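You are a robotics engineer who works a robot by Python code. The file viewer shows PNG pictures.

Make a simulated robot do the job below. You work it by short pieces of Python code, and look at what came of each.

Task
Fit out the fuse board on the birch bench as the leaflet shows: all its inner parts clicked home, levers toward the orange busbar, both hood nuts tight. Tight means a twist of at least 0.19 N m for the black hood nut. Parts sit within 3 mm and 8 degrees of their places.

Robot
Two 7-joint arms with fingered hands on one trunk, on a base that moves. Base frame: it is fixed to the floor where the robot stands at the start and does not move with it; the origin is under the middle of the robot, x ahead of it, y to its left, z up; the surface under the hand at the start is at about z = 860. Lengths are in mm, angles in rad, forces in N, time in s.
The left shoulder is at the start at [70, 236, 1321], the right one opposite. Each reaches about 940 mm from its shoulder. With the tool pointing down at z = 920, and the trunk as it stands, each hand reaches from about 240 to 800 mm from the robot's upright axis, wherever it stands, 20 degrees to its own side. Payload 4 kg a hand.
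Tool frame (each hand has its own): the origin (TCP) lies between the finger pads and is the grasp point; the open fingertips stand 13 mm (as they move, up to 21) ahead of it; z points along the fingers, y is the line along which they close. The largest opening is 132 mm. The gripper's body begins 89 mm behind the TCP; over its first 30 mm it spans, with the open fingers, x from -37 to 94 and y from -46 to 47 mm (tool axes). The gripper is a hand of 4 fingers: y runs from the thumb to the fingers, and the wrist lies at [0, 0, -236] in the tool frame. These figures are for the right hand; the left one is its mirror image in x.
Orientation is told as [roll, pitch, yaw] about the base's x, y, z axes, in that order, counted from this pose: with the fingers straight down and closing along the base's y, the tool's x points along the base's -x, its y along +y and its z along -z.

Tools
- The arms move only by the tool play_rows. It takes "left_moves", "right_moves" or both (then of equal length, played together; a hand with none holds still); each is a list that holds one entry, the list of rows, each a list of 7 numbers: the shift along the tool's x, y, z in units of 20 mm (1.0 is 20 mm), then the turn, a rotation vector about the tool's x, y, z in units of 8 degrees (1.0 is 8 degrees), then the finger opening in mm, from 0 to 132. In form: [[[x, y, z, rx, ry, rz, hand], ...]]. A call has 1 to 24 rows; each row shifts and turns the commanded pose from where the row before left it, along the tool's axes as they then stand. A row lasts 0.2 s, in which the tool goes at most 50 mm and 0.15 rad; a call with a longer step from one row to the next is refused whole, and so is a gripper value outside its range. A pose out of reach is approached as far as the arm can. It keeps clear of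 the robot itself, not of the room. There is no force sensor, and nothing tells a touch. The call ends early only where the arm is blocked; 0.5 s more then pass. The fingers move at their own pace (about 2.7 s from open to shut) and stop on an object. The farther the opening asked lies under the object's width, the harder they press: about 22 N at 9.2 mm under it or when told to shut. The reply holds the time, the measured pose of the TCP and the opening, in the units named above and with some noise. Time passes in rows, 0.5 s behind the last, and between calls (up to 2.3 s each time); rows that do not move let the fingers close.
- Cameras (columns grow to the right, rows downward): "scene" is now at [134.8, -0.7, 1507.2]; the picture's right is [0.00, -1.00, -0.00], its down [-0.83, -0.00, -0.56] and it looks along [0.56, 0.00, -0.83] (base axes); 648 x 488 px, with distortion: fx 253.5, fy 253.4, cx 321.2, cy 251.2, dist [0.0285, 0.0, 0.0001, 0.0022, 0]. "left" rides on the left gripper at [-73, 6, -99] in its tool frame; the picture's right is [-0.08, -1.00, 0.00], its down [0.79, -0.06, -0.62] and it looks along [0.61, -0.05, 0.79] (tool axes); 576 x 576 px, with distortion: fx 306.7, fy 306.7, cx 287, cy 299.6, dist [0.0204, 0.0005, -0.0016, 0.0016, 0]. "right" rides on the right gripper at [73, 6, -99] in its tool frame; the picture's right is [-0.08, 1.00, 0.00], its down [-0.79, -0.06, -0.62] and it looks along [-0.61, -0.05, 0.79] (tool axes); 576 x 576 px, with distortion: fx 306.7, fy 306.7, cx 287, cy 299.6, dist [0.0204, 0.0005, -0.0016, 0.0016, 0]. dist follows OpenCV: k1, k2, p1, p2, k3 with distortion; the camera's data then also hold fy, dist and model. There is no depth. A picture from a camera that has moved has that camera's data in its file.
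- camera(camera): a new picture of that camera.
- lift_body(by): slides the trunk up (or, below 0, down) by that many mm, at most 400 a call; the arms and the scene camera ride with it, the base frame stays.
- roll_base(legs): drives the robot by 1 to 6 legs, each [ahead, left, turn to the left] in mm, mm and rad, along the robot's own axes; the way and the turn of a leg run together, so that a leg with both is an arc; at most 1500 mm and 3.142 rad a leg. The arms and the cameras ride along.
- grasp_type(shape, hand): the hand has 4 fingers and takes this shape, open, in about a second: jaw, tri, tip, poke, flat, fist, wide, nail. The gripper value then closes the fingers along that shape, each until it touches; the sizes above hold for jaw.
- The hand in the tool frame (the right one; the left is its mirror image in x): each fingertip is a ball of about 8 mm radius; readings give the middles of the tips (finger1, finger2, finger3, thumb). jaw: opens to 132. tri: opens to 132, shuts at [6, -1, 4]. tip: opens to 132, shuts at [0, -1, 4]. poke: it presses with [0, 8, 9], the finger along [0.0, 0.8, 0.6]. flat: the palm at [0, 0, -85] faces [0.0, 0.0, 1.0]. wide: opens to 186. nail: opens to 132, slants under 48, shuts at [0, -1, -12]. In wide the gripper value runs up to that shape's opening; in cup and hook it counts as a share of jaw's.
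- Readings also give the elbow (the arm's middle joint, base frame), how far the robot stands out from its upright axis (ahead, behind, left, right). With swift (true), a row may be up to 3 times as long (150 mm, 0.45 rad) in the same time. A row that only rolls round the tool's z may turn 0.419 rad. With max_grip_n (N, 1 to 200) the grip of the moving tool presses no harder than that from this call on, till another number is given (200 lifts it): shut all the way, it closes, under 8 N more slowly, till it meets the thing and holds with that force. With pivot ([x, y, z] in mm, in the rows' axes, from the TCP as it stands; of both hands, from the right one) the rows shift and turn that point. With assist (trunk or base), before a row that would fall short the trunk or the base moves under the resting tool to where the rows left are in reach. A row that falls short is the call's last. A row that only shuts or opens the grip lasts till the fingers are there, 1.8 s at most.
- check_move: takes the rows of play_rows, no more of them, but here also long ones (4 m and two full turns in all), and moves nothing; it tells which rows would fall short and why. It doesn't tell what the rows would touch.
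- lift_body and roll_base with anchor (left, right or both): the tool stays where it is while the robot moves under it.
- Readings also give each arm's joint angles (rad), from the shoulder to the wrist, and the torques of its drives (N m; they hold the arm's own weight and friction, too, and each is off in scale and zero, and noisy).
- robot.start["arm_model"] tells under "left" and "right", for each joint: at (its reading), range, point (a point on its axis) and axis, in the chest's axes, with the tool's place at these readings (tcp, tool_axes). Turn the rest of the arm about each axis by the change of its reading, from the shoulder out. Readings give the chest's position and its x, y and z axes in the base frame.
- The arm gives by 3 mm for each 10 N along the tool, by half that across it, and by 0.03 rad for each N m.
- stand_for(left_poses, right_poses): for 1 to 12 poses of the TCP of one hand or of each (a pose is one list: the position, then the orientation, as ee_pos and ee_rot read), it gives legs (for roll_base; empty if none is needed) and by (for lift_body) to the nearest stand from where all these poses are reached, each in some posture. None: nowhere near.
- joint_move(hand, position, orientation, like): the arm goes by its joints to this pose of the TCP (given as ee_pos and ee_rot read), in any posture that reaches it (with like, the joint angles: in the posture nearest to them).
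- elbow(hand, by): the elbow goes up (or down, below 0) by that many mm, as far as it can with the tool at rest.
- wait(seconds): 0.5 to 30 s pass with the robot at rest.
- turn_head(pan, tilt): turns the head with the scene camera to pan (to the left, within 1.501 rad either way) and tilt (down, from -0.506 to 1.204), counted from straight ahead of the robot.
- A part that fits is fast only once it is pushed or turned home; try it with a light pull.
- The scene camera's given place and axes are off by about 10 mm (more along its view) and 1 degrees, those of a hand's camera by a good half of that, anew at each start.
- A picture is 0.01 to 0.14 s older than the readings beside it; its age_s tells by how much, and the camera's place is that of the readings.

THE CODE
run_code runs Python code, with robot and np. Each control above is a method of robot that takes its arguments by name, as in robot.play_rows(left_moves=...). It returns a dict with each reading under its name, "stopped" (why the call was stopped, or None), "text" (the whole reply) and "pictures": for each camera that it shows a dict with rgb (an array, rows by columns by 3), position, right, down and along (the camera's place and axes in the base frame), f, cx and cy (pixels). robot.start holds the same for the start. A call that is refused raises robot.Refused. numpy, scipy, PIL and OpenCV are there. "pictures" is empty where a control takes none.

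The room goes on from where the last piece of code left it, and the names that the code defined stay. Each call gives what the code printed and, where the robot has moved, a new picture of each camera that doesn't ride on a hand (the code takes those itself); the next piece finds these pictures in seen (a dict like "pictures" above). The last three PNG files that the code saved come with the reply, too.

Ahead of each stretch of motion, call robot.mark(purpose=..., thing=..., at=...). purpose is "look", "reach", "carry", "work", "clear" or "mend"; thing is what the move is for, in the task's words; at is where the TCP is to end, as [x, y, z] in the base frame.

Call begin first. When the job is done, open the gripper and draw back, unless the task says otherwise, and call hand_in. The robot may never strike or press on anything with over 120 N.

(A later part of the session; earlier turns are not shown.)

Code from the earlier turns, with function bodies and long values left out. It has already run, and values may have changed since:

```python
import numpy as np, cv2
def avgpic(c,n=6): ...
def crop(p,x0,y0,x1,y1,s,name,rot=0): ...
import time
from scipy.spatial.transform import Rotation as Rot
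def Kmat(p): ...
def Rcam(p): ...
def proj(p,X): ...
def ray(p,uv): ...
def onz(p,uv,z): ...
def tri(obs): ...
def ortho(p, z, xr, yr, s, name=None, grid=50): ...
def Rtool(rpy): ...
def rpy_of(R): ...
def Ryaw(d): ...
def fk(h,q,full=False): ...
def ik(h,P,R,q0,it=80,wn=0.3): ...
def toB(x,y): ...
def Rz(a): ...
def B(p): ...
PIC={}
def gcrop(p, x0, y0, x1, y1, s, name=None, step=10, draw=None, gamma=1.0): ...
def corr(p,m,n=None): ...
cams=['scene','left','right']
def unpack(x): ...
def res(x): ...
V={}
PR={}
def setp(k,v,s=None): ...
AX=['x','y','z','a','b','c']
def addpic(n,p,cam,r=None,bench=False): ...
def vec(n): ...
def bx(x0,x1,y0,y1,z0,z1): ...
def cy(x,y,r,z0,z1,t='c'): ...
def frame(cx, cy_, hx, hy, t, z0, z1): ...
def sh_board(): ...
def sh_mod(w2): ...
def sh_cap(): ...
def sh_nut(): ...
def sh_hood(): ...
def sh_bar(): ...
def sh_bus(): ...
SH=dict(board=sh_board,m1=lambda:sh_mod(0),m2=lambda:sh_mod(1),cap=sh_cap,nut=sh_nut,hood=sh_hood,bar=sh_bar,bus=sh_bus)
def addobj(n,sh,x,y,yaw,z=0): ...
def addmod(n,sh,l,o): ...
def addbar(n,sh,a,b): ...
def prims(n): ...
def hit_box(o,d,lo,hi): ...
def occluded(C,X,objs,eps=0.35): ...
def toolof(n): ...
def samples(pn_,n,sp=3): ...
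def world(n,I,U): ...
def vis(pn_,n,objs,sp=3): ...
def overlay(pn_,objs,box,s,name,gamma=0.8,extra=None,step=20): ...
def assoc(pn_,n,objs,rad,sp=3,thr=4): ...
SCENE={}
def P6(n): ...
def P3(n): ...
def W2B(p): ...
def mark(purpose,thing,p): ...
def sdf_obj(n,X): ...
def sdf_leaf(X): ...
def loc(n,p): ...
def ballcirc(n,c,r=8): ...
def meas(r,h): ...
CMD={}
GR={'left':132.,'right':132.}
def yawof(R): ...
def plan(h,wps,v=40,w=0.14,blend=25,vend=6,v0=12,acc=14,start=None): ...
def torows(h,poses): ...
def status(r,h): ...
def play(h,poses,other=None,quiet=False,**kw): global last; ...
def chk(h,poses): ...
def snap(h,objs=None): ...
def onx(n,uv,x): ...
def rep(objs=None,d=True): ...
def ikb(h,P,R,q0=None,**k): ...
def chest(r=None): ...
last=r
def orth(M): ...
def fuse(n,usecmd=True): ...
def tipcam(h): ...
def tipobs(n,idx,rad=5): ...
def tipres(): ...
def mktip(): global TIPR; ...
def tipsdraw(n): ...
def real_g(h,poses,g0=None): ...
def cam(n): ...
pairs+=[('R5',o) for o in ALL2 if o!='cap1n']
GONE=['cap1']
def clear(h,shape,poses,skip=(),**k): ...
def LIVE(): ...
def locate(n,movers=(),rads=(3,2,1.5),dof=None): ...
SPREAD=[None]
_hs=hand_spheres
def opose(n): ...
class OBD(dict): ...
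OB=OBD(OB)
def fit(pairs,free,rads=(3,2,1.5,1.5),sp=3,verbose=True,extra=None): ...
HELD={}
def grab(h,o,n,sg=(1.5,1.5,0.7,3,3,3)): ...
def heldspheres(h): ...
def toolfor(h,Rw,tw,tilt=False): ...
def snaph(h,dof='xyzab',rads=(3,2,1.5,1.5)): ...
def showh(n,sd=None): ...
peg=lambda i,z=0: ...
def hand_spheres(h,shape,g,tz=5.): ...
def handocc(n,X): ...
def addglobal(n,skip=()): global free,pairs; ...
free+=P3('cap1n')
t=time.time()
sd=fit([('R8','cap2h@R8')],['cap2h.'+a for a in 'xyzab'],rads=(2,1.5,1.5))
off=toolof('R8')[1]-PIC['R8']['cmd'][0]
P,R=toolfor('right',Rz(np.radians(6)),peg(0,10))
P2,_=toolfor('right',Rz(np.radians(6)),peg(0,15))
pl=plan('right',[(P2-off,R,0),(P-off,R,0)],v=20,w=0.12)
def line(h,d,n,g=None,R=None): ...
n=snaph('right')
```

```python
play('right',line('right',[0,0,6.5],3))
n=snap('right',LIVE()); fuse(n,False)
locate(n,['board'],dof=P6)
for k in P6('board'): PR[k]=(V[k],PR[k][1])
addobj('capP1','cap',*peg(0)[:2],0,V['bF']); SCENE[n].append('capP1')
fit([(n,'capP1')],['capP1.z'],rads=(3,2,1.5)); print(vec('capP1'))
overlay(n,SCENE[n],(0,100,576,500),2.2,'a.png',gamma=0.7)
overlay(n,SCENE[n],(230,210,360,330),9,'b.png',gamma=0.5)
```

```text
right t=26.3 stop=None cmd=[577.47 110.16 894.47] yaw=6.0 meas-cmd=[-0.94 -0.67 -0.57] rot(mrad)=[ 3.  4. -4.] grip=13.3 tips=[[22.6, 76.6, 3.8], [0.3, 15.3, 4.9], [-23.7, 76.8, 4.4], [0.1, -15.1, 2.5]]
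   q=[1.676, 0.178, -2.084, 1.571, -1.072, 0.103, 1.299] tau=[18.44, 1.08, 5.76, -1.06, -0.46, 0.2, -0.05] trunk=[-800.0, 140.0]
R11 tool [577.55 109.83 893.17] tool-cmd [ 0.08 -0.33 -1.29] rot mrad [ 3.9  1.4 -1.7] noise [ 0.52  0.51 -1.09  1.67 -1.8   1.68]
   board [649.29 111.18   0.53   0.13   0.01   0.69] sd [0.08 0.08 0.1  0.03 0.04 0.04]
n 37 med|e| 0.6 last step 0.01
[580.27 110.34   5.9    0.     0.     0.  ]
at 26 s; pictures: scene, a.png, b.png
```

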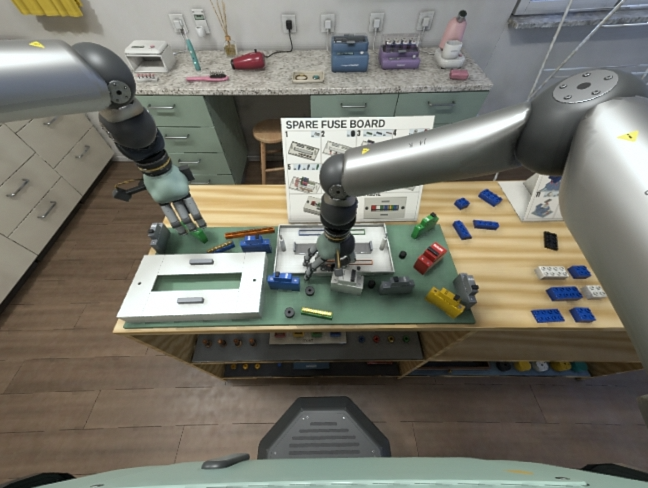

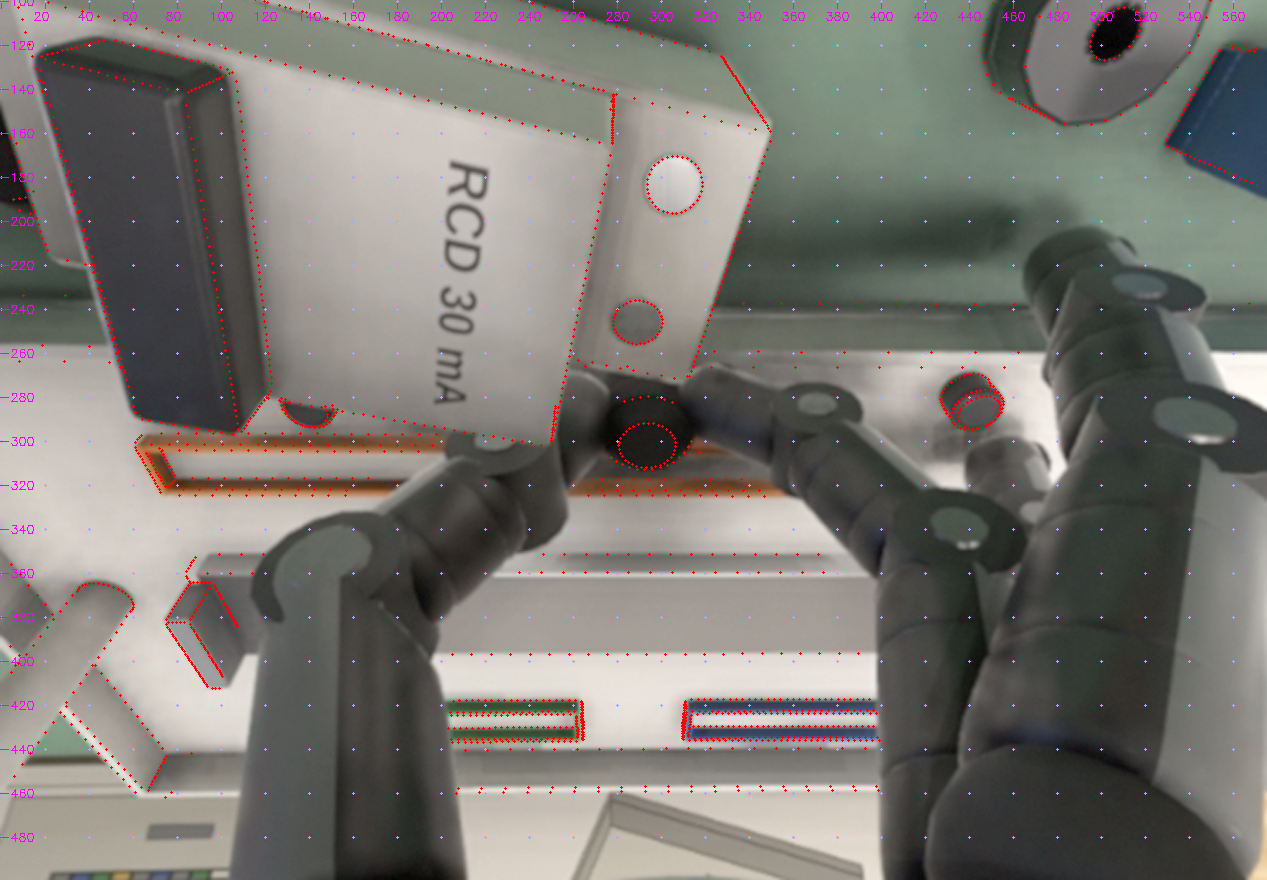

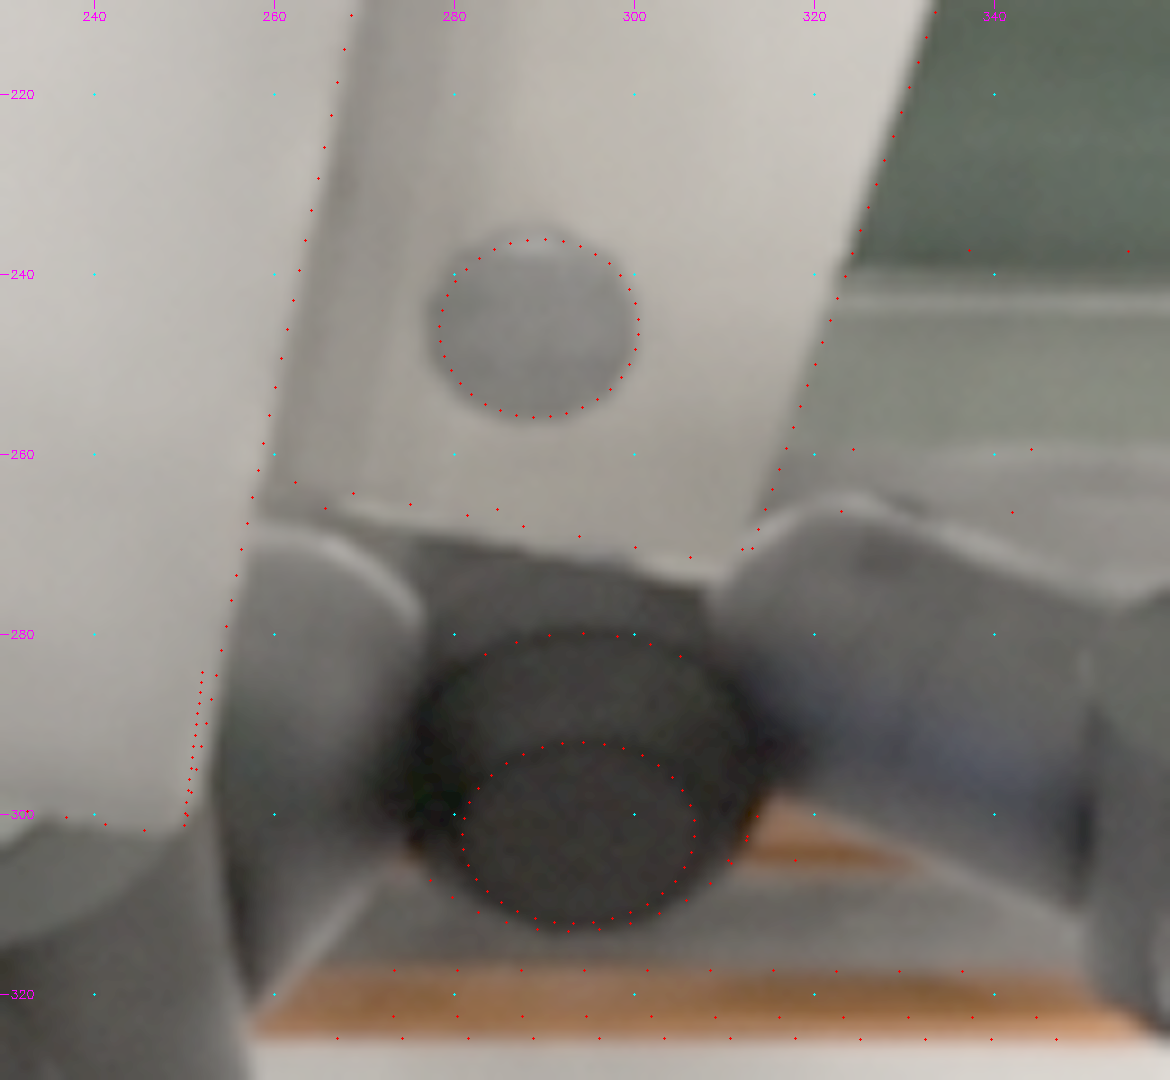

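```python
addobj('board0','board',648.89,110.94,0.47); GONE.append('board0')
pairs=[(p,'board0' if o=='board' else o) for p,o in pairs]; free=[k.replace('board.','board0.') for k in free]
for p in {p for p,o in pairs}: SCENE[p]=['board0' if o=='board' else o for o in SCENE[p]]
addobj('board','board',648.89,110.94,0.47)
PARENT={}
_op=opose
def opose(n):
    if n in PARENT:
        v=vec(n); R,t=opose(PARENT[n]); return R@Rot.from_euler('xyz',v[3:],degrees=True).as_matrix(),t+R@v[:3]
    return _op(n)
def fit(pairs,free,rads=(3,2,1.5,1.5),sp=3,verbose=True,extra=None):
    free=list(dict.fromkeys(free))
    for rad in rads:
        A=[a for a in (assoc(p,o,SCENE[p],rad,sp) for p,o in pairs) if a]
        def rs(As):
            cs={p:cam(p) for p in {a['p'] for a in As}}
            return [((proj(cs[a['p']],world(a['o'],a['I'],a['U']))-a['uv'])*a['nr']).sum(1) for a in As]
        offs=np.cumsum([0]+[len(a['I']) for a in A]); w=np.concatenate([a['w'] for a in A])
        r0=rs(A); J=np.zeros((offs[-1],len(free)))
        for j,k in enumerate(free):
            pre=k.split('.')[0]
            idx=[i for i,a in enumerate(A) if '.' not in k or pre in(a['p'],a['o'].split('@')[0],PIC[a['p']]['cam'],PARENT.get(a['o']))]
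            if not idx: continue
            if '.' not in k and k!='z0':
                b0={s_:str(SH[s_]()) for s_ in SH}; V[k]+=.01; ch={s_ for s_ in SH if str(SH[s_]())!=b0[s_]}; V[k]-=.01
                idx=[i for i in idx if OB[A[i]['o']] in ch]
            V[k]+=.01; r1=rs([A[i] for i in idx]); V[k]-=.01
            for i,q in zip(idx,r1): J[offs[i]:offs[i+1],j]=(q-r0[i])/.01
        r=np.concatenate(r0); x0=np.array([V[k] for k in free]); mu=np.array([PR[k][0] for k in free]); sg=np.array([PR[k][1] for k in free]); dx=np.zeros(len(free))
        if extra:
            e0=extra(); Je=np.zeros((len(e0),len(free)))
            for j,k in enumerate(free): V[k]+=.01; Je[:,j]=(extra()-e0)/.01; V[k]-=.01
        for it in range(6):
            e=r+J@dx; ww=w*w/(1+(e/(rad*0.35))**2)
            H=(J.T*ww)@J+np.diag(1/sg**2); g=(J.T*ww)@r+(x0-mu)/sg**2
            if extra: H=H+Je.T@Je; g=g+Je.T@e0
            dx=-np.linalg.solve(H,g)
        for k,d in zip(free,dx): V[k]+=d
    e=r+J@dx; sd=dict(zip(free,np.sqrt(np.diag(np.linalg.inv(H)))))
    if verbose: print('n',len(e),'med|e|',np.median(np.abs(e)).round(2),'last step',np.abs(dx).max().round(2))
    return sd
def clear(h,shape,poses,skip=(),held=None,top=4,tz=5.):
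    out={}; objs=[n for n in LIVE() if n not in skip]; cs={n:opose(n)[1] for n in objs}
    for P,R,g in poses:
        S,L=hand_spheres(h,shape,g,tz)
        if held is not None: S=np.vstack([S,held]); L=np.r_[L,['held']*len(held)]
        X=S[:,:3]@R.T+P
        for n in objs+[a for a in('leaflet','mat') if a not in skip]:
            if n in cs and np.linalg.norm(cs[n][:2]-P[:2])>380: continue
            d=(sdf_leaf(X) if n=='leaflet' else X[:,2]-V['z0'] if n=='mat' else sdf_obj(n,X))-S[:,3]; j=d.argmin()
            if n not in out or d[j]<out[n][0]: out[n]=(round(float(d[j]),1),str(L[j]))
    return sorted(out.items(),key=lambda a:a[1][0])[:top]
def install(n,sh,x,y,z,yaw=0):
    addobj(n,sh,x,y,yaw,z); PARENT[n]='board'
    for a,s in zip(AX,(1,1,2,2,2,2)): PR[f'{n}.{a}']=(V[f'{n}.{a}'],s)
install('capP1','cap',V['pegV'],0,V['bF']); HELD.pop('right')
def sweep(h,shape,P,psis,gs,skip,top=2,spreads=(None,)):
    for psi in psis:
        o=[]
        for s_ in spreads:
            SPREAD[0]=s_; o.append(clear(h,shape,[(P,Ryaw(psi),g) for g in gs],skip=skip,top=top))
        print(psi,*o)
    SPREAD[0]=None
print('cap1n'); sweep('right','tip',loc('cap1n',[0,0,16.5]),range(-60,260,15),(14,26),('cap1n','mat'),spreads=(99,78))
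print('cap3'); sweep('right','tip',loc('cap3',[0,0,16.5]),list(range(30,135,10))+[-75,-60,240,255],(14,26),('cap3','mat'),spreads=(99,78))
```

```text
cap1n
-60 [('gr1', (-9.3, 'thumb1')), ('board', (-5.1, 'mid0'))] [('gr1', (-9.3, 'thumb1')), ('board', (-5.1, 'mid0'))]
-45 [('gr1', (-15.6, 'thumb1')), ('board', (-1.3, 'mid1'))] [('gr1', (-15.6, 'thumb1')), ('board', (-4.8, 'outtip'))]
-30 [('gr1', (-16.8, 'thumb1')), ('rcd', (-8.1, 'out2'))] [('gr1', (-16.8, 'thumb1')), ('rcd', (-11.3, 'out2'))]
-15 [('rcd', (-20.1, 'out0')), ('gr1', (-13.1, 'thumb2'))] [('rcd', (-24.7, 'out1')), ('gr1', (-13.1, 'thumb2'))]
0 [('rcd', (-15.4, 'mid1')), ('gr1', (-0.3, 'thumb2'))] [('rcd', (-15.4, 'mid1')), ('board', (-1.3, 'outtip'))]
15 [('rcd', (-20.8, 'out0')), ('gr1', (9.2, 'thumbtip'))] [('rcd', (-19.7, 'mid1')), ('gr1', (9.2, 'thumbtip'))]
30 [('rcd', (-16.0, 'out1')), ('board', (7.2, 'thumb0'))] [('rcd', (-20.4, 'out1')), ('board', (7.2, 'thumb0'))]
45 [('rcd', (-9.3, 'mid1')), ('board', (1.7, 'thumb0'))] [('rcd', (-12.1, 'out2')), ('board', (1.7, 'thumb0'))]
60 [('board', (-2.1, 'thumb0')), ('rcd', (1.9, 'mid1'))] [('board', (-2.1, 'thumb0')), ('rcd', (-1.0, 'out2'))]
75 [('board', (-4.7, 'thumb0')), ('rcd', (12.7, 'mid1'))] [('board', (-4.7, 'thumb0')), ('rcd', (12.7, 'mid1'))]
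90 [('board', (-5.6, 'thumb0')), ('gr1', (9.7, 'mid1'))] [('board', (-5.6, 'thumb0')), ('gr1', (9.7, 'mid1'))]
105 [('board', (-4.8, 'thumb0')), ('gr1', (1.1, 'mid1'))] [('board', (-4.8, 'thumb0')), ('gr1', (1.1, 'mid1'))]
120 [('gr1', (-8.2, 'mid1')), ('board', (-2.3, 'thumb0'))] [('gr1', (-8.2, 'mid1')), ('board', (-2.3, 'thumb0'))]
135 [('gr1', (-14.7, 'mid1')), ('board', (1.4, 'thumb0'))] [('gr1', (-14.7, 'mid1')), ('board', (1.4, 'thumb0'))]
150 [('gr1', (-17.4, 'mid1')), ('rcd', (1.0, 'thumb1'))] [('gr1', (-17.4, 'mid1')), ('rcd', (1.0, 'thumb1'))]
165 [('gr1', (-11.1, 'mid2')), ('rcd', (-5.9, 'thumb2'))] [('gr1', (-11.1, 'mid2')), ('rcd', (-5.9, 'thumb2'))]
180 [('rcd', (-17.5, 'thumb2')), ('gr1', (-13.3, 'out1'))] [('rcd', (-17.5, 'thumb2')), ('gr1', (-14.4, 'out2'))]
195 [('rcd', (-19.2, 'thumb1')), ('gr1', (-5.8, 'out2'))] [('rcd', (-19.2, 'thumb1')), ('gr1', (-7.6, 'out2'))]
210 [('rcd', (-15.8, 'thumb1')), ('board', (3.8, 'outtip'))] [('rcd', (-15.8, 'thumb1')), ('board', (-2.9, 'outtip'))]
225 [('rcd', (-9.6, 'thumb1')), ('board', (-1.0, 'mid1'))] [('rcd', (-9.6, 'thumb1')), ('board', (-3.0, 'out0'))]
240 [('board', (-4.9, 'mid0')), ('rcd', (1.0, 'thumb1'))] [('board', (-5.7, 'outtip')), ('rcd', (1.0, 'thumb1'))]
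255 [('board', (-6.7, 'mid0')), ('rcd', (11.7, 'thumb1'))] [('board', (-6.7, 'mid0')), ('rcd', (11.7, 'thumb1'))]
cap3
30 [('board', (-1.0, 'mid1')), ('cap1n', (21.3, 'outtip'))] [('board', (-7.1, 'outtip')), ('main', (24.0, 'thumb2'))]
40 [('board', (1.7, 'mid1')), ('gr1', (17.5, 'outtip'))] [('board', (-4.5, 'outtip')), ('grnR', (19.7, 'thumb2'))]
50 [('board', (-1.2, 'outtip')), ('gr1', (6.9, 'outtip'))] [('board', (-1.5, 'outtip')), ('grnR', (17.2, 'thumb2'))]
60 [('gr1', (-1.0, 'outtip')), ('board', (4.8, 'outtip'))] [('board', (-4.2, 'outtip')), ('gr1', (16.1, 'outtip'))]
70 [('gr1', (-6.0, 'outtip')), ('board', (13.4, 'out0'))] [('board', (-7.2, 'outtip')), ('gr1', (12.9, 'outtip'))]
80 [('gr1', (0.3, 'outtip')), ('board', (19.7, 'out0'))] [('board', (-0.8, 'out0')), ('gr1', (16.2, 'outtip'))]
90 [('gr1', (-3.3, 'outtip')), ('main', (13.4, 'mid1'))] [('main', (7.6, 'out1')), ('board', (9.6, 'out0'))]
100 [('gr1', (-7.2, 'outtip')), ('main', (4.2, 'out1'))] [('main', (-3.5, 'out1')), ('gr1', (13.6, 'outtip'))]
110 [('main', (-3.1, 'out1')), ('gr1', (5.8, 'out0'))] [('main', (-13.9, 'out1')), ('gr1', (14.2, 'outtip'))]
120 [('main', (-9.9, 'out2')), ('board', (13.0, 'thumb0'))] [('main', (-14.8, 'out1')), ('board', (13.0, 'thumb0'))]
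130 [('main', (-15.0, 'out1')), ('board', (9.1, 'thumb0'))] [('main', (-20.4, 'out1')), ('board', (9.1, 'thumb0'))]
-75 [('main', (1.8, 'thumb1')), ('board', (1.9, 'outtip'))] [('board', (-6.8, 'outtip')), ('main', (1.8, 'thumb1'))]
-60 [('main', (-8.9, 'thumb1')), ('board', (2.5, 'outtip'))] [('main', (-8.9, 'thumb1')), ('board', (-1.5, 'outtip'))]
240 [('grnR', (-7.8, 'outtip')), ('board', (12.6, 'thumb0'))] [('grnR', (1.7, 'outtip')), ('board', (12.6, 'thumb0'))]
255 [('grnR', (-10.4, 'out1')), ('board', (19.3, 'thumb0'))] [('grnR', (-7.7, 'outtip')), ('board', (19.3, 'thumb0'))]
at 26 s; pictures: none, as the robot has not moved
```

```python
for i in (1,-1):
    print('peg',i); sweep('right','tip',peg(i,16)+[0,0,0],[-15,-10,-5,0,3,6,9,12,165,170,174,178,190,195],(14,24),('mat','cap1n'),top=3,spreads=(77,))
res_=[]
for psi in range(56,76,3):
    for oy in (0,1,2):
        R=Ryaw(psi); P=loc('cap1n',[0,0,17.5])+R[:,1]*oy; SPREAD[0]=95
        c=clear('right','tip',[(P+[0,0,dz],R,25) for dz in (0,5,10,20)],skip=('mat',),top=3); res_.append((psi,oy,c)); print(psi,oy,c)
SPREAD[0]=None
```

```text
peg 1
-15 [('board', (-0.7, 'thumbtip')), ('rcd', (17.0, 'thumb2')), ('capP1', (23.9, 'thumb1'))]
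-10 [('board', (-1.7, 'outtip')), ('rcd', (19.1, 'thumb2')), ('blu1', (22.1, 'out2'))]
-5 [('board', (-8.6, 'outtip')), ('blu1', (16.9, 'out2')), ('rcd', (21.9, 'thumb2'))]
0 [('board', (-3.9, 'outtip')), ('blu1', (11.8, 'out2')), ('capP1', (22.0, 'thumb1'))]
3 [('board', (0.1, 'outtip')), ('blu1', (8.5, 'out1')), ('capP1', (22.0, 'thumb1'))]
6 [('board', (2.3, 'thumbtip')), ('blu1', (5.0, 'out1')), ('capP1', (22.2, 'thumb1'))]
9 [('blu1', (1.5, 'out1')), ('board', (2.3, 'thumbtip')), ('capP1', (22.6, 'thumb1'))]
12 [('blu1', (-1.8, 'out1')), ('board', (1.8, 'mid0')), ('capP1', (23.1, 'thumb1'))]
165 [('rcd', (-12.6, 'outtip')), ('capP1', (-7.4, 'outtip')), ('board', (-0.1, 'outtip'))]
170 [('rcd', (-13.5, 'outtip')), ('capP1', (-4.9, 'outtip')), ('board', (0.3, 'outtip'))]
174 [('rcd', (-10.0, 'out1')), ('capP1', (-1.1, 'outtip')), ('board', (-0.2, 'outtip'))]
178 [('rcd', (-5.4, 'out1')), ('board', (0.1, 'outtip')), ('capP1', (3.4, 'outtip'))]
190 [('capP1', (-4.1, 'outtip')), ('board', (-3.0, 'outtip')), ('rcd', (8.9, 'out1'))]
195 [('capP1', (-7.3, 'outtip')), ('board', (-0.3, 'thumbtip')), ('rcd', (14.9, 'out1'))]
peg -1
-15 [('capP1', (-7.4, 'outtip')), ('board', (-0.7, 'thumbtip')), ('rcd', (16.0, 'out1'))]
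-10 [('capP1', (-4.9, 'outtip')), ('board', (-1.7, 'outtip')), ('rcd', (10.0, 'out1'))]
-5 [('board', (-8.6, 'outtip')), ('capP1', (0.0, 'outtip')), ('rcd', (4.3, 'out1'))]
0 [('board', (-3.9, 'outtip')), ('rcd', (-1.6, 'out1')), ('capP1', (5.7, 'outtip'))]
3 [('rcd', (-5.1, 'out1')), ('board', (0.1, 'outtip')), ('capP1', (3.3, 'outtip'))]
6 [('rcd', (-8.4, 'out1')), ('capP1', (-0.1, 'outtip')), ('board', (0.1, 'outtip'))]
9 [('rcd', (-11.6, 'out0')), ('capP1', (-3.1, 'outtip')), ('board', (-0.2, 'outtip'))]
12 [('rcd', (-14.8, 'out0')), ('capP1', (-5.7, 'outtip')), ('board', (0.9, 'outtip'))]
165 [('board', (0.2, 'thumbtip')), ('gr1', (11.1, 'outtip')), ('capP1', (23.9, 'thumb1'))]
170 [('board', (1.4, 'thumbtip')), ('gr1', (16.7, 'out1')), ('capP1', (22.9, 'thumb1'))]
174 [('board', (2.3, 'thumbtip')), ('gr1', (21.2, 'out1')), ('capP1', (22.3, 'thumb1'))]
178 [('board', (0.1, 'outtip')), ('capP1', (22.0, 'thumb1')), ('rcd', (24.7, 'thumb2'))]
190 [('board', (-3.0, 'outtip')), ('rcd', (14.8, 'thumb2')), ('capP1', (22.7, 'thumb1'))]
195 [('board', (-0.3, 'thumbtip')), ('rcd', (10.8, 'thumb2')), ('capP1', (23.7, 'thumb1'))]
56 0 [('rcd', (-1.1, 'mid1')), ('board', (-0.5, 'thumb0')), ('cap1n', (3.3, 'midtip'))]
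56 1 [('rcd', (-1.0, 'mid1')), ('board', (0.2, 'thumb0')), ('cap1n', (2.5, 'thumbtip'))]
56 2 [('rcd', (-0.9, 'mid1')), ('board', (0.9, 'thumb0')), ('cap1n', (1.5, 'thumbtip'))]
59 0 [('board', (-1.2, 'thumb0')), ('rcd', (1.2, 'mid1')), ('cap1n', (3.3, 'midtip'))]
59 1 [('board', (-0.4, 'thumb0')), ('rcd', (1.3, 'mid1')), ('cap1n', (2.5, 'thumbtip'))]
59 2 [('board', (0.3, 'thumb0')), ('rcd', (1.4, 'mid1')), ('cap1n', (1.5, 'thumbtip'))]
62 0 [('board', (-1.9, 'thumb0')), ('cap1n', (3.3, 'midtip')), ('rcd', (3.5, 'mid1'))]
62 1 [('board', (-1.0, 'thumb0')), ('cap1n', (2.5, 'thumbtip')), ('rcd', (3.6, 'mid1'))]
62 2 [('board', (-0.2, 'thumb0')), ('cap1n', (1.5, 'thumbtip')), ('rcd', (3.7, 'mid1'))]
65 0 [('board', (-2.5, 'thumb0')), ('cap1n', (3.3, 'midtip')), ('rcd', (5.7, 'mid1'))]
65 1 [('board', (-1.6, 'thumb0')), ('cap1n', (2.5, 'thumbtip')), ('rcd', (5.9, 'mid1'))]
65 2 [('board', (-0.7, 'thumb0')), ('cap1n', (1.5, 'thumbtip')), ('rcd', (6.0, 'mid1'))]
68 0 [('board', (-3.0, 'thumb0')), ('cap1n', (3.3, 'midtip')), ('rcd', (8.0, 'mid1'))]
68 1 [('board', (-2.1, 'thumb0')), ('cap1n', (2.5, 'thumbtip')), ('rcd', (8.1, 'mid1'))]
68 2 [('board', (-1.2, 'thumb0')), ('cap1n', (1.5, 'thumbtip')), ('rcd', (8.2, 'mid1'))]
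71 0 [('board', (-3.5, 'thumb0')), ('cap1n', (3.3, 'midtip')), ('rcd', (10.2, 'mid1'))]
71 1 [('board', (-2.6, 'thumb0')), ('cap1n', (2.5, 'thumbtip')), ('rcd', (10.3, 'mid1'))]
71 2 [('board', (-1.7, 'thumb0')), ('cap1n', (1.5, 'thumbtip')), ('rcd', (10.4, 'mid1'))]
74 0 [('board', (-3.9, 'thumb0')), ('cap1n', (3.3, 'midtip')), ('rcd', (12.4, 'mid1'))]
74 1 [('board', (-3.0, 'thumb0')), ('cap1n', (2.5, 'thumbtip')), ('rcd', (12.5, 'mid1'))]
74 2 [('board', (-2.0, 'thumb0')), ('cap1n', (1.5, 'thumbtip')), ('rcd', (12.6, 'mid1'))]
at 26 s; pictures: none, as the robot has not moved
```

```python
z0=V['z0']
c=CMD['right'][0].copy()
mark('clear','black cap',[c[0],c[1],z0+100])
play('right',line('right',[0,0,-2.5],1)+[(c+[0,0,-2.5],CMD['right'][1],25)],quiet=True); status(last,'right')
R=Ryaw(61); Pg=loc('cap1n',[0,0,17.5])+R[:,1]*1.8
pl=plan('right',[([c[0],c[1],z0+104],None,25),([Pg[0],Pg[1],z0+104],R,25),(Pg+[0,0,24],R,25)],v=36,blend=18)
SPREAD[0]=78; print(len(pl),clear('right','tip',pl,skip=('mat',),top=5)); SPREAD[0]=101; print(clear('right','tip',pl,skip=('mat',),top=5)); SPREAD[0]=None
```

```text
right t=28.0 stop=None cmd=[577.47 110.16 891.97] yaw=6.0 meas-cmd=[-0.81 -0.74  2.13] rot(mrad)=[ 2.  4. -4.] grip=25.9 tips=[[23.3, 95.1, -6.0], [0.2, 20.3, 4.9], [-22.7, 95.1, -6.2], [-0.6, -20.8, 2.8]]
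   q=[1.674, 0.176, -2.084, 1.569, -1.073, 0.103, 1.299] tau=[17.05, 0.37, 5.1, -1.23, 0.01, -0.15, -0.09] trunk=[-800.0, 140.0]
13 [('rcd', (5.0, 'mid1')), ('capP1', (8.3, 'midtip')), ('board', (9.7, 'midtip')), ('cap1n', (13.8, 'thumbtip')), ('blu1', (15.1, 'outtip'))]
[('rcd', (5.0, 'mid1')), ('blu1', (5.4, 'outtip')), ('capP1', (8.3, 'midtip')), ('board', (9.7, 'midtip')), ('cap1n', (13.8, 'thumbtip'))]
at 28 s; pictures: scene
```

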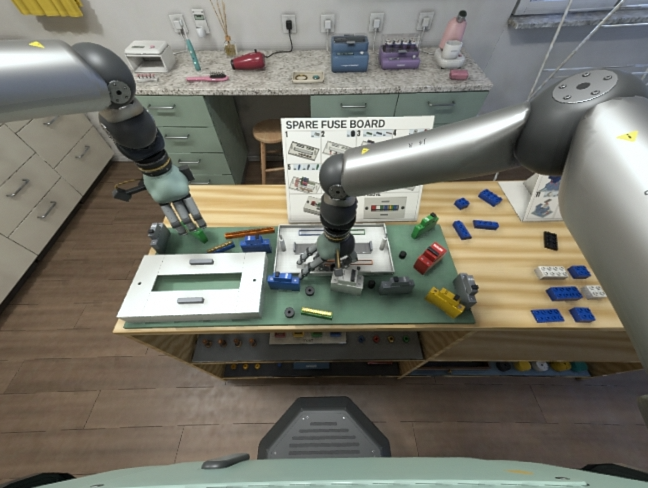

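```python
mark('reach','black cap',Pg)
play('right',pl)
n=snap('right',LIVE()); fuse(n)
off=locate(n,['cap1n','board'])
fit([(n,'capP1')],['capP1.z'],rads=(3,2,1.5)); print(vec('capP1'))
overlay(n,SCENE[n],(0,0,576,576),2.2,'a.png',gamma=0.7)
```

```text
right t=31.2 stop=None cmd=[530.22  10.72 912.11] yaw=61.0 meas-cmd=[-0.62 -0.75  1.29] rot(mrad)=[-5. -1.  0.] grip=26.0 tips=[[22.7, 102.4, -11.8], [0.2, 20.3, 4.9], [-22.7, 102.2, -12.4], [0.2, -22.5, 2.9]]
   q=[1.834, 0.426, -2.243, 1.925, -0.97, 0.04, 0.374] tau=[16.14, 0.26, 4.71, -0.48, -0.06, -0.15, -0.05] trunk=[-800.0, 140.0]
R12 tool [529.99   8.85 913.11] tool-cmd [-0.23 -1.87  1.  ] rot mrad [-6.2 -0.8  0.9] noise [-0.04 -0.76  0.53 -1.4  -0.53  0.55]
   cap1n [531.63   9.85   0.     0.     0.     0.  ] sd [0.15 0.15]
   board [648.87 110.99   0.     0.     0.     0.61] sd [0.08 0.06 0.03]
n 59 med|e| 0.33 last step 0.02
[-69.02   0.     6.56   0.     0.     0.  ]
at 31 s; pictures: scene, a.png
```

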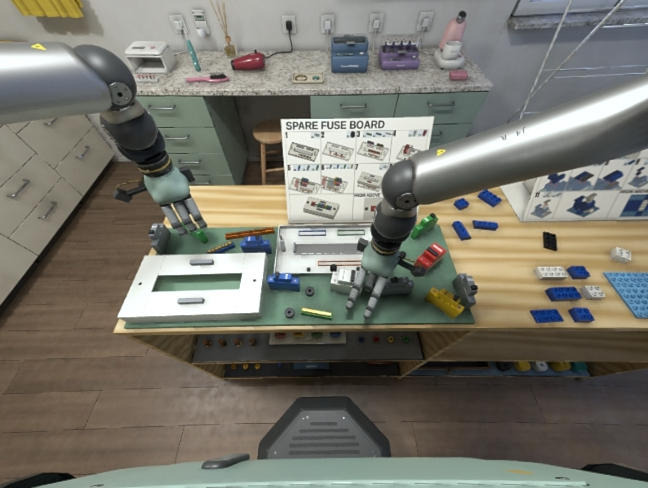

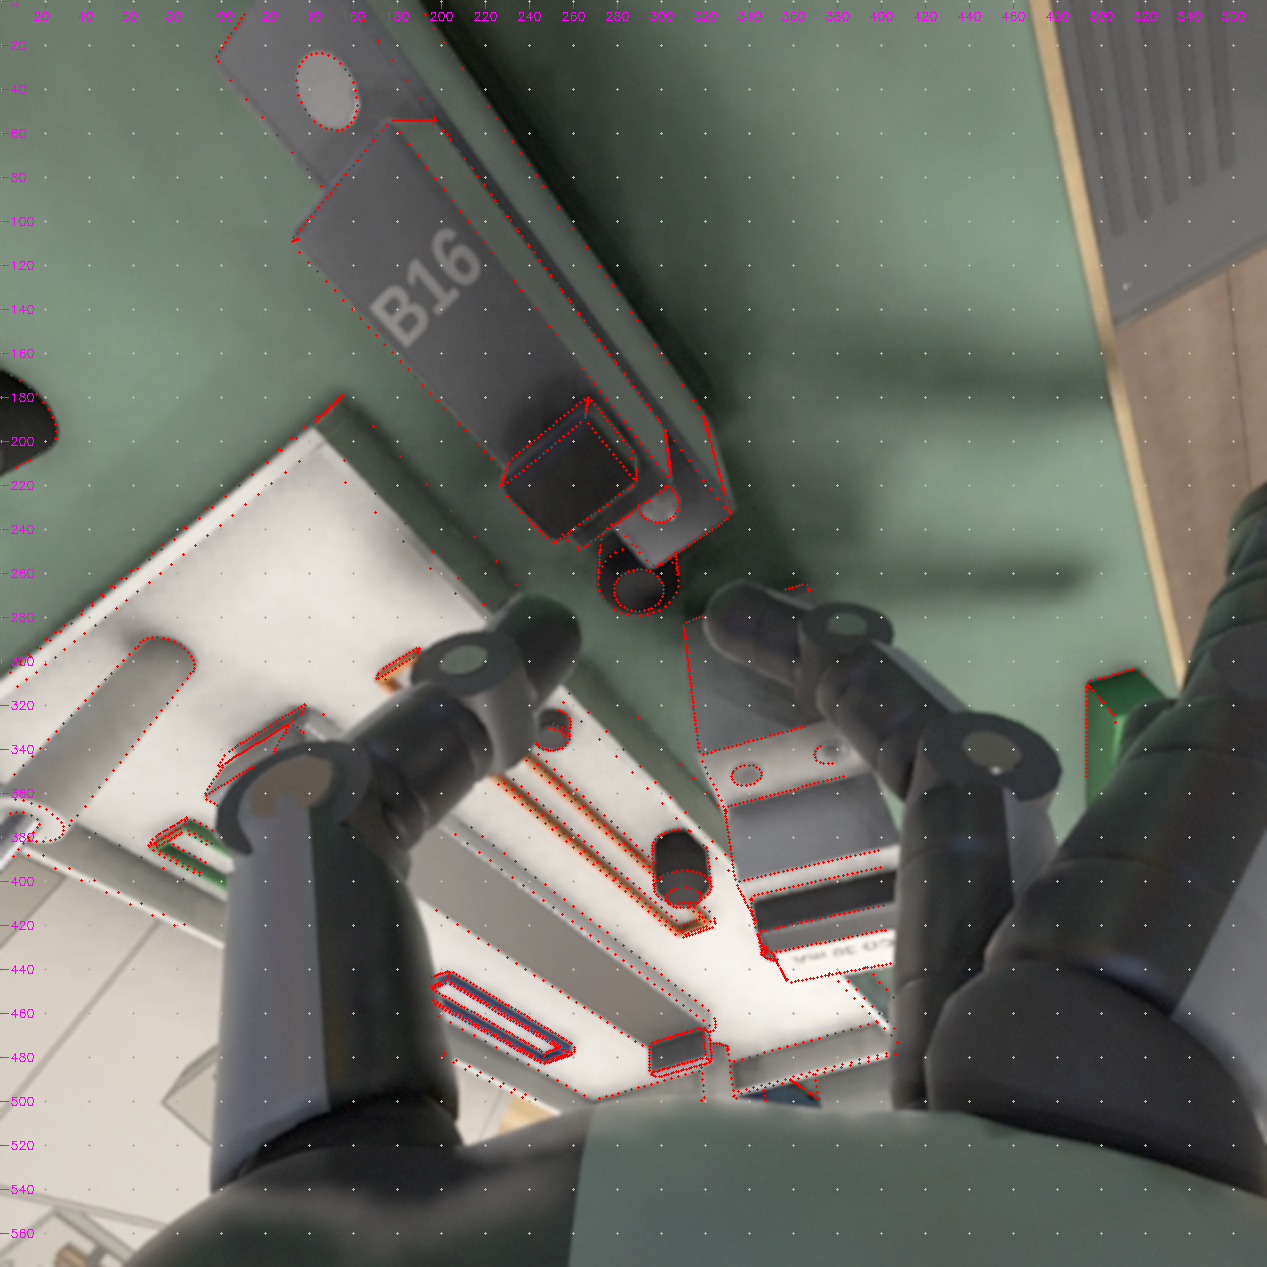

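```python
def addglobal(n,skip=(),board='board0'):
    global pairs,free
    k=n+'g'; PIC[k]=dict(PIC[n])
    for a in AX: V[f'{k}.{a}']=V[f'{n}.{a}']; PR[f'{k}.{a}']=PR[f'{n}.{a}']
    SCENE[k]=[board if o=='board' else o for o in SCENE[n] if '@' not in o]
    pairs+=[(k,o) for o in SCENE[k] if o not in skip and o not in PARENT]; free+=P6(k)
addglobal('R9'); addglobal('R12')
sd=fit(pairs,free,rads=(2,1.5,1.5),extra=tipres)
rep(); print([(h,round(V[h+'.f'],1)) for h in cams],[(k,vec(k)) for k in ['R4','R5','R6','R7','R8','R9g','R12g']])
for a in AX: V['board.'+a]=V['board0.'+a]
off=locate('R12',['cap1n','board'])
R=Ryaw(61); Pg=loc('cap1n',[0,0,17.3])+R[:,1]*1.8
SPREAD[0]=101; print(clear('right','tip',[(Pg,R,25)],skip=('mat',))); SPREAD[0]=None
print(Pg-off-CMD['right'][0])
```

```text
n 25578 med|e| 0.29 last step 0.26
z0=870.3 bL=165.1 bW=87.3 bT=3.2 bF=6.5 bH=19.7 pegV=-69.1 pegD=69.9 pegR=5.2 pegH=7.1 pegC=0.9 frT=1.7 frH=4.0 oV=-49.0 oW=-34.0 oL=77.2 oD=7.3 gV=62.2 gW=-60.0 bW2=59.8 gL=42.2 gD=9.4 railW=17.7 railL=114.3 railH=6.2 stopT=5.6 stopW=14.2 stopH=18.4 postW=144.9 postR=6.8 postH=59.2 studR=2.6 studH=74.5 mL=40.1 mH=48.9 nL=22.2 nH=68.5 mW=7.6 mW2=16.6 lvC=-12.1 lvL=4.4 lvH=76.3 lvG=1.3 scP=31.0 scR=3.2 capR=9.2 capH=19.5 capC=3.6 nutR=12.0 nutH=15.1 nutHole=3.3 hL=164.8 hW=87.1 hH=41.1 winL=109.1 winW=23.8 holeP=144.7 holeR=3.6 hdV=55.0 hdL=28.8 hdW=5.7 hdH=14.1 barL=39.7 barW=6.5 barH=14.9 brL=37.0 brW=3.6 brH=23.4 busL=74.9 busW=4.8 busH=15.0 cbW=1.7 cbL=72.0 cbH=23.1 bsP=10.0 bsR=2.3
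board [648.87 110.99   0.     0.     0.     0.61] | blu1 [526.22 242.3    0.     0.     0.   -95.07] | gr1 [512.96 -48.95   0.     0.     0.   -85.34] | yel [ 471.15 -158.25    0.      0.      0.     48.26] | gr2 [ 502.39 -218.23    0.      0.      0.     -1.54] | grnR [ 714.96 -169.1     0.      0.      0.    122.39] | main [ 601.17 -156.48    0.      0.      0.    -51.05] | rcd [525.26  78.05   0.     0.     0.    78.33] | blu2 [646.03 332.1    0.     0.     0.    93.  ] | grnL [ 705.33  527.69    0.      0.      0.   -124.91] | gr3 [679.77 618.02   0.     0.     0.     4.65] | cap1 [453.68  26.04   0.     0.     0.     0.  ] | cap2 [470.07 -49.46   0.     0.     0.     0.  ] | cap3 [625.88 -91.04   0.     0.     0.     0.  ] | nutA [511.59 175.34   0.     0.     0.     0.  ] | nutB [452.13 225.57   0.     0.     0.     0.  ] | hood [525.21 462.55   0.     0.     0.     1.28] | gbar [449.88 157.2    0.     0.     0.   -10.89] | bbar [650.62 440.84   0.     0.     0.    29.43] | bus [709.68 363.44   0.     0.     0.     9.79] | cap1n [531.8    9.79   0.     0.     0.     0.  ] | capP1 [-69.02   0.     6.56   0.     0.     0.  ] | board0 [649.05 110.87   0.     0.     0.     0.47] | scene [-0.9  -8.05 19.5  11.28  5.49 14.82] | left [-0.16  1.5   0.25 -8.71  0.51  0.14] | right [-4.41 -1.51 -9.67 -6.23 12.31  5.29] | 
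[('scene', np.float64(2.8)), ('left', np.float64(1.9)), ('right', np.float64(3.9))] [('R4', array([-0.01,  0.15, -0.19, -1.16, -0.12,  0.67])), ('R5', array([ 0.35, -0.35, -0.13, -0.74, -0.38,  0.44])), ('R6', array([ 0.45,  0.17, -0.19,  0.77,  0.86, -0.24])), ('R7', array([-0.04, -0.63, -0.25,  0.56,  0.18, -0.88])), ('R8', array([ 0.3 ,  0.03, -0.12,  0.38, -0.89, -0.12])), ('R9g', array([ 0.15,  0.34, -0.19, -0.37, -1.12, -0.72])), ('R12g', array([ 0.05, -0.76,  0.36, -0.92, -0.43, -0.02]))]
R12 tool [530.11   8.87 912.98] tool-cmd [-0.11 -1.86  0.88] rot mrad [-6.  -0.9  0.5] noise [ 0.04 -0.75  0.39 -1.18 -0.59  0.19]
   cap1n [531.73   9.79   0.     0.     0.     0.  ] sd [0.15 0.15]
   board [649.05 110.9    0.     0.     0.     0.53] sd [0.07 0.06 0.03]
[('board', (-0.1, 'thumb0')), ('cap1n', (1.7, 'thumbtip')), ('rcd', (3.1, 'mid1')), ('gr1', (21.3, 'midtip'))]
[  0.05   1.8  -25.37]
at 31 s; pictures: none, as the robot has not moved
```

```python
tgt=Pg-off*[1,0.85,1]
pl=plan('right',[(tgt+[0,0,17],None,25),(tgt,None,25)],v=8,vend=3,blend=3)
pl+=[(tgt,pl[-1][1],9)]
play('right',pl)
n=snap('right',LIVE()); fuse(n); off=locate(n,['board'])
grab('right','cap1n',n); V['cap1nh.c']=0; PR['cap1nh.c']=(0,1); V['cap1nh.y']=0.3; PR['cap1nh.y']=(0.3,1.5)
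SCENE[n].remove('cap1n'); SCENE[n].append('cap1nh@'+n)
overlay(n,SCENE[n],(140,180,440,420),4,'b.png',gamma=0.5)
P,R=toolfor('right',Rz(np.radians(6)),peg(1,15))
c=CMD['right'][0]; z0=V['z0']
pl=plan('right',[([c[0],c[1],z0+112],None,9),([P[0],P[1],z0+112],R,9),(P,R,9)],v=38,blend=25)
SPREAD[0]=85; print(len(pl),clear('right','tip',[(a,b,14) for a,b,_ in pl],held=heldspheres('right'),skip=('mat',),top=5)); SPREAD[0]=None
```

```text
right t=33.5 stop=None cmd=[530.27  12.24 886.74] yaw=61.0 meas-cmd=[-0.66 -1.95  0.46] rot(mrad)=[-3. -1. -3.] grip=17.0 tips=[[23.2, 94.6, -5.9], [-0.4, 15.4, 4.3], [-23.7, 95.3, -6.0], [-0.1, -16.2, 1.8]]
   q=[1.747, 0.433, -2.206, 1.883, -0.993, -0.016, 0.339] tau=[15.42, -0.67, 4.64, -0.35, -0.06, -0.14, -0.07] trunk=[-800.0, 140.0]
R13 tool [530.17  10.24 887.27] tool-cmd [-0.1  -2.    0.54] rot mrad [-7.2 -2.1 -3.6] noise [-0.5  -0.34  0.18 -2.88 -1.79 -2.07]
   board [649.28 110.5    0.     0.     0.     0.46] sd [0.09 0.07 0.04]
cap1nh [  0.45  -1.49 -16.97   0.41   0.12 -60.79]
13 [('blu1', (3.8, 'out1')), ('rcd', (3.8, 'mid1')), ('board', (6.1, 'held')), ('gr1', (15.7, 'held')), ('hood', (24.8, 'outtip'))]
at 33 s; pictures: scene, b.png
```

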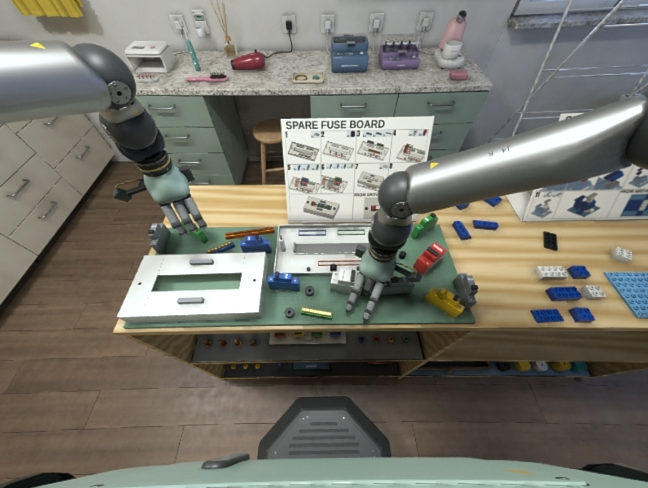

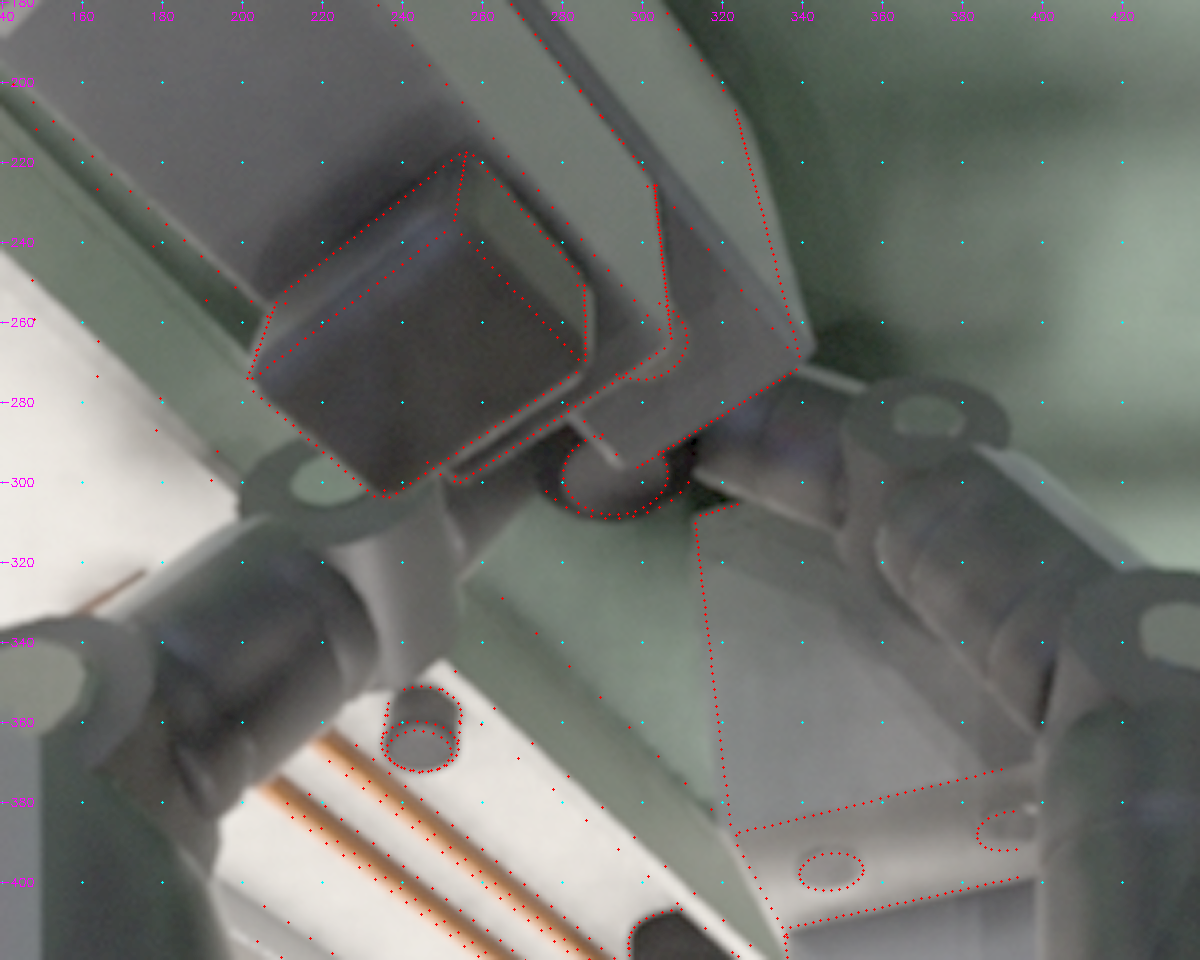

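```python
for psi in (-2,0,2,4):
    P,R=toolfor('right',Rz(np.radians(psi)),peg(1,-1))
    for s_ in (85,95): SPREAD[0]=s_; print(psi,s_,clear('right','tip',[(P,R,16),(P+[0,0,15],R,16)],skip=('mat',),top=3))
P,R=toolfor('right',Rz(np.radians(2)),peg(1,13))
pl=plan('right',[([c[0],c[1],z0+112],None,9),([P[0],P[1],z0+112],R,9),(P-[0,-0.5,0.8],R,9)],v=38,blend=25)
cl=clear('right','tip',[(a,b,16) for a,b,_ in pl],held=heldspheres('right'),skip=('mat',),top=5); print(cl); SPREAD[0]=None
if cl[0][1][0]>2:
    mark('carry','black cap',P-[0,0,13])
    play('right',pl)
    n=snaph('right')
    overlay(n,SCENE[n],(0,100,576,500),2.2,'a.png',gamma=0.7)
    overlay(n,SCENE[n],(230,210,360,330),9,'b.png',gamma=0.5)
```

```text
-2 85 [('board', (-4.0, 'outtip')), ('blu1', (13.5, 'out1')), ('capP1', (23.7, 'thumb1'))]
-2 95 [('board', (2.0, 'outtip')), ('blu1', (13.4, 'out1')), ('hood', (15.3, 'outtip'))]
0 85 [('board', (-2.2, 'outtip')), ('blu1', (11.4, 'out1')), ('capP1', (23.6, 'thumb1'))]
0 95 [('board', (2.0, 'outtip')), ('blu1', (10.9, 'out1')), ('hood', (16.0, 'outtip'))]
2 85 [('board', (-0.3, 'outtip')), ('blu1', (8.9, 'out1')), ('capP1', (23.6, 'thumb1'))]
2 95 [('board', (2.0, 'outtip')), ('blu1', (8.0, 'out1')), ('hood', (16.2, 'outtip'))]
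4 85 [('board', (-0.8, 'outtip')), ('blu1', (6.3, 'out1')), ('capP1', (23.6, 'thumb1'))]
4 95 [('board', (2.0, 'outtip')), ('blu1', (5.1, 'outtip')), ('hood', (15.5, 'outtip'))]
[('rcd', (3.4, 'mid1')), ('board', (5.1, 'held')), ('blu1', (8.1, 'out1')), ('gr1', (15.7, 'held')), ('hood', (15.8, 'outtip'))]
right t=36.7 stop=None cmd=[579.23 180.02 905.96] yaw=2.0 meas-cmd=[-0.68  0.06  0.64] rot(mrad)=[-2.  1.  2.] grip=17.3 tips=[[23.0, 77.9, 2.8], [0.2, 14.4, 4.2], [-22.9, 78.5, 4.6], [-0.1, -16.2, 1.8]]
   q=[1.625, 0.016, -1.988, 1.408, -1.168, 0.117, 1.375] tau=[17.39, 0.46, 5.18, -1.33, 0.04, -0.23, -0.03] trunk=[-800.0, 140.0]
R14 tool-cmd [-1.28 -0.92  0.48] rot mrad [-2.9  1.1  2.2] noise [-0.81 -0.12 -0.26 -1.36 -0.17 -1.12]
  in hand [  0.48  -0.59 -16.7   -1.12   2.02   0.  ] sd [0.36 0.2  0.53 1.37 1.64 0.  ] | in board [-70.3   68.53  19.43] [-1.28  2.09  1.66]
at 37 s; pictures: scene, a.png, b.png
```

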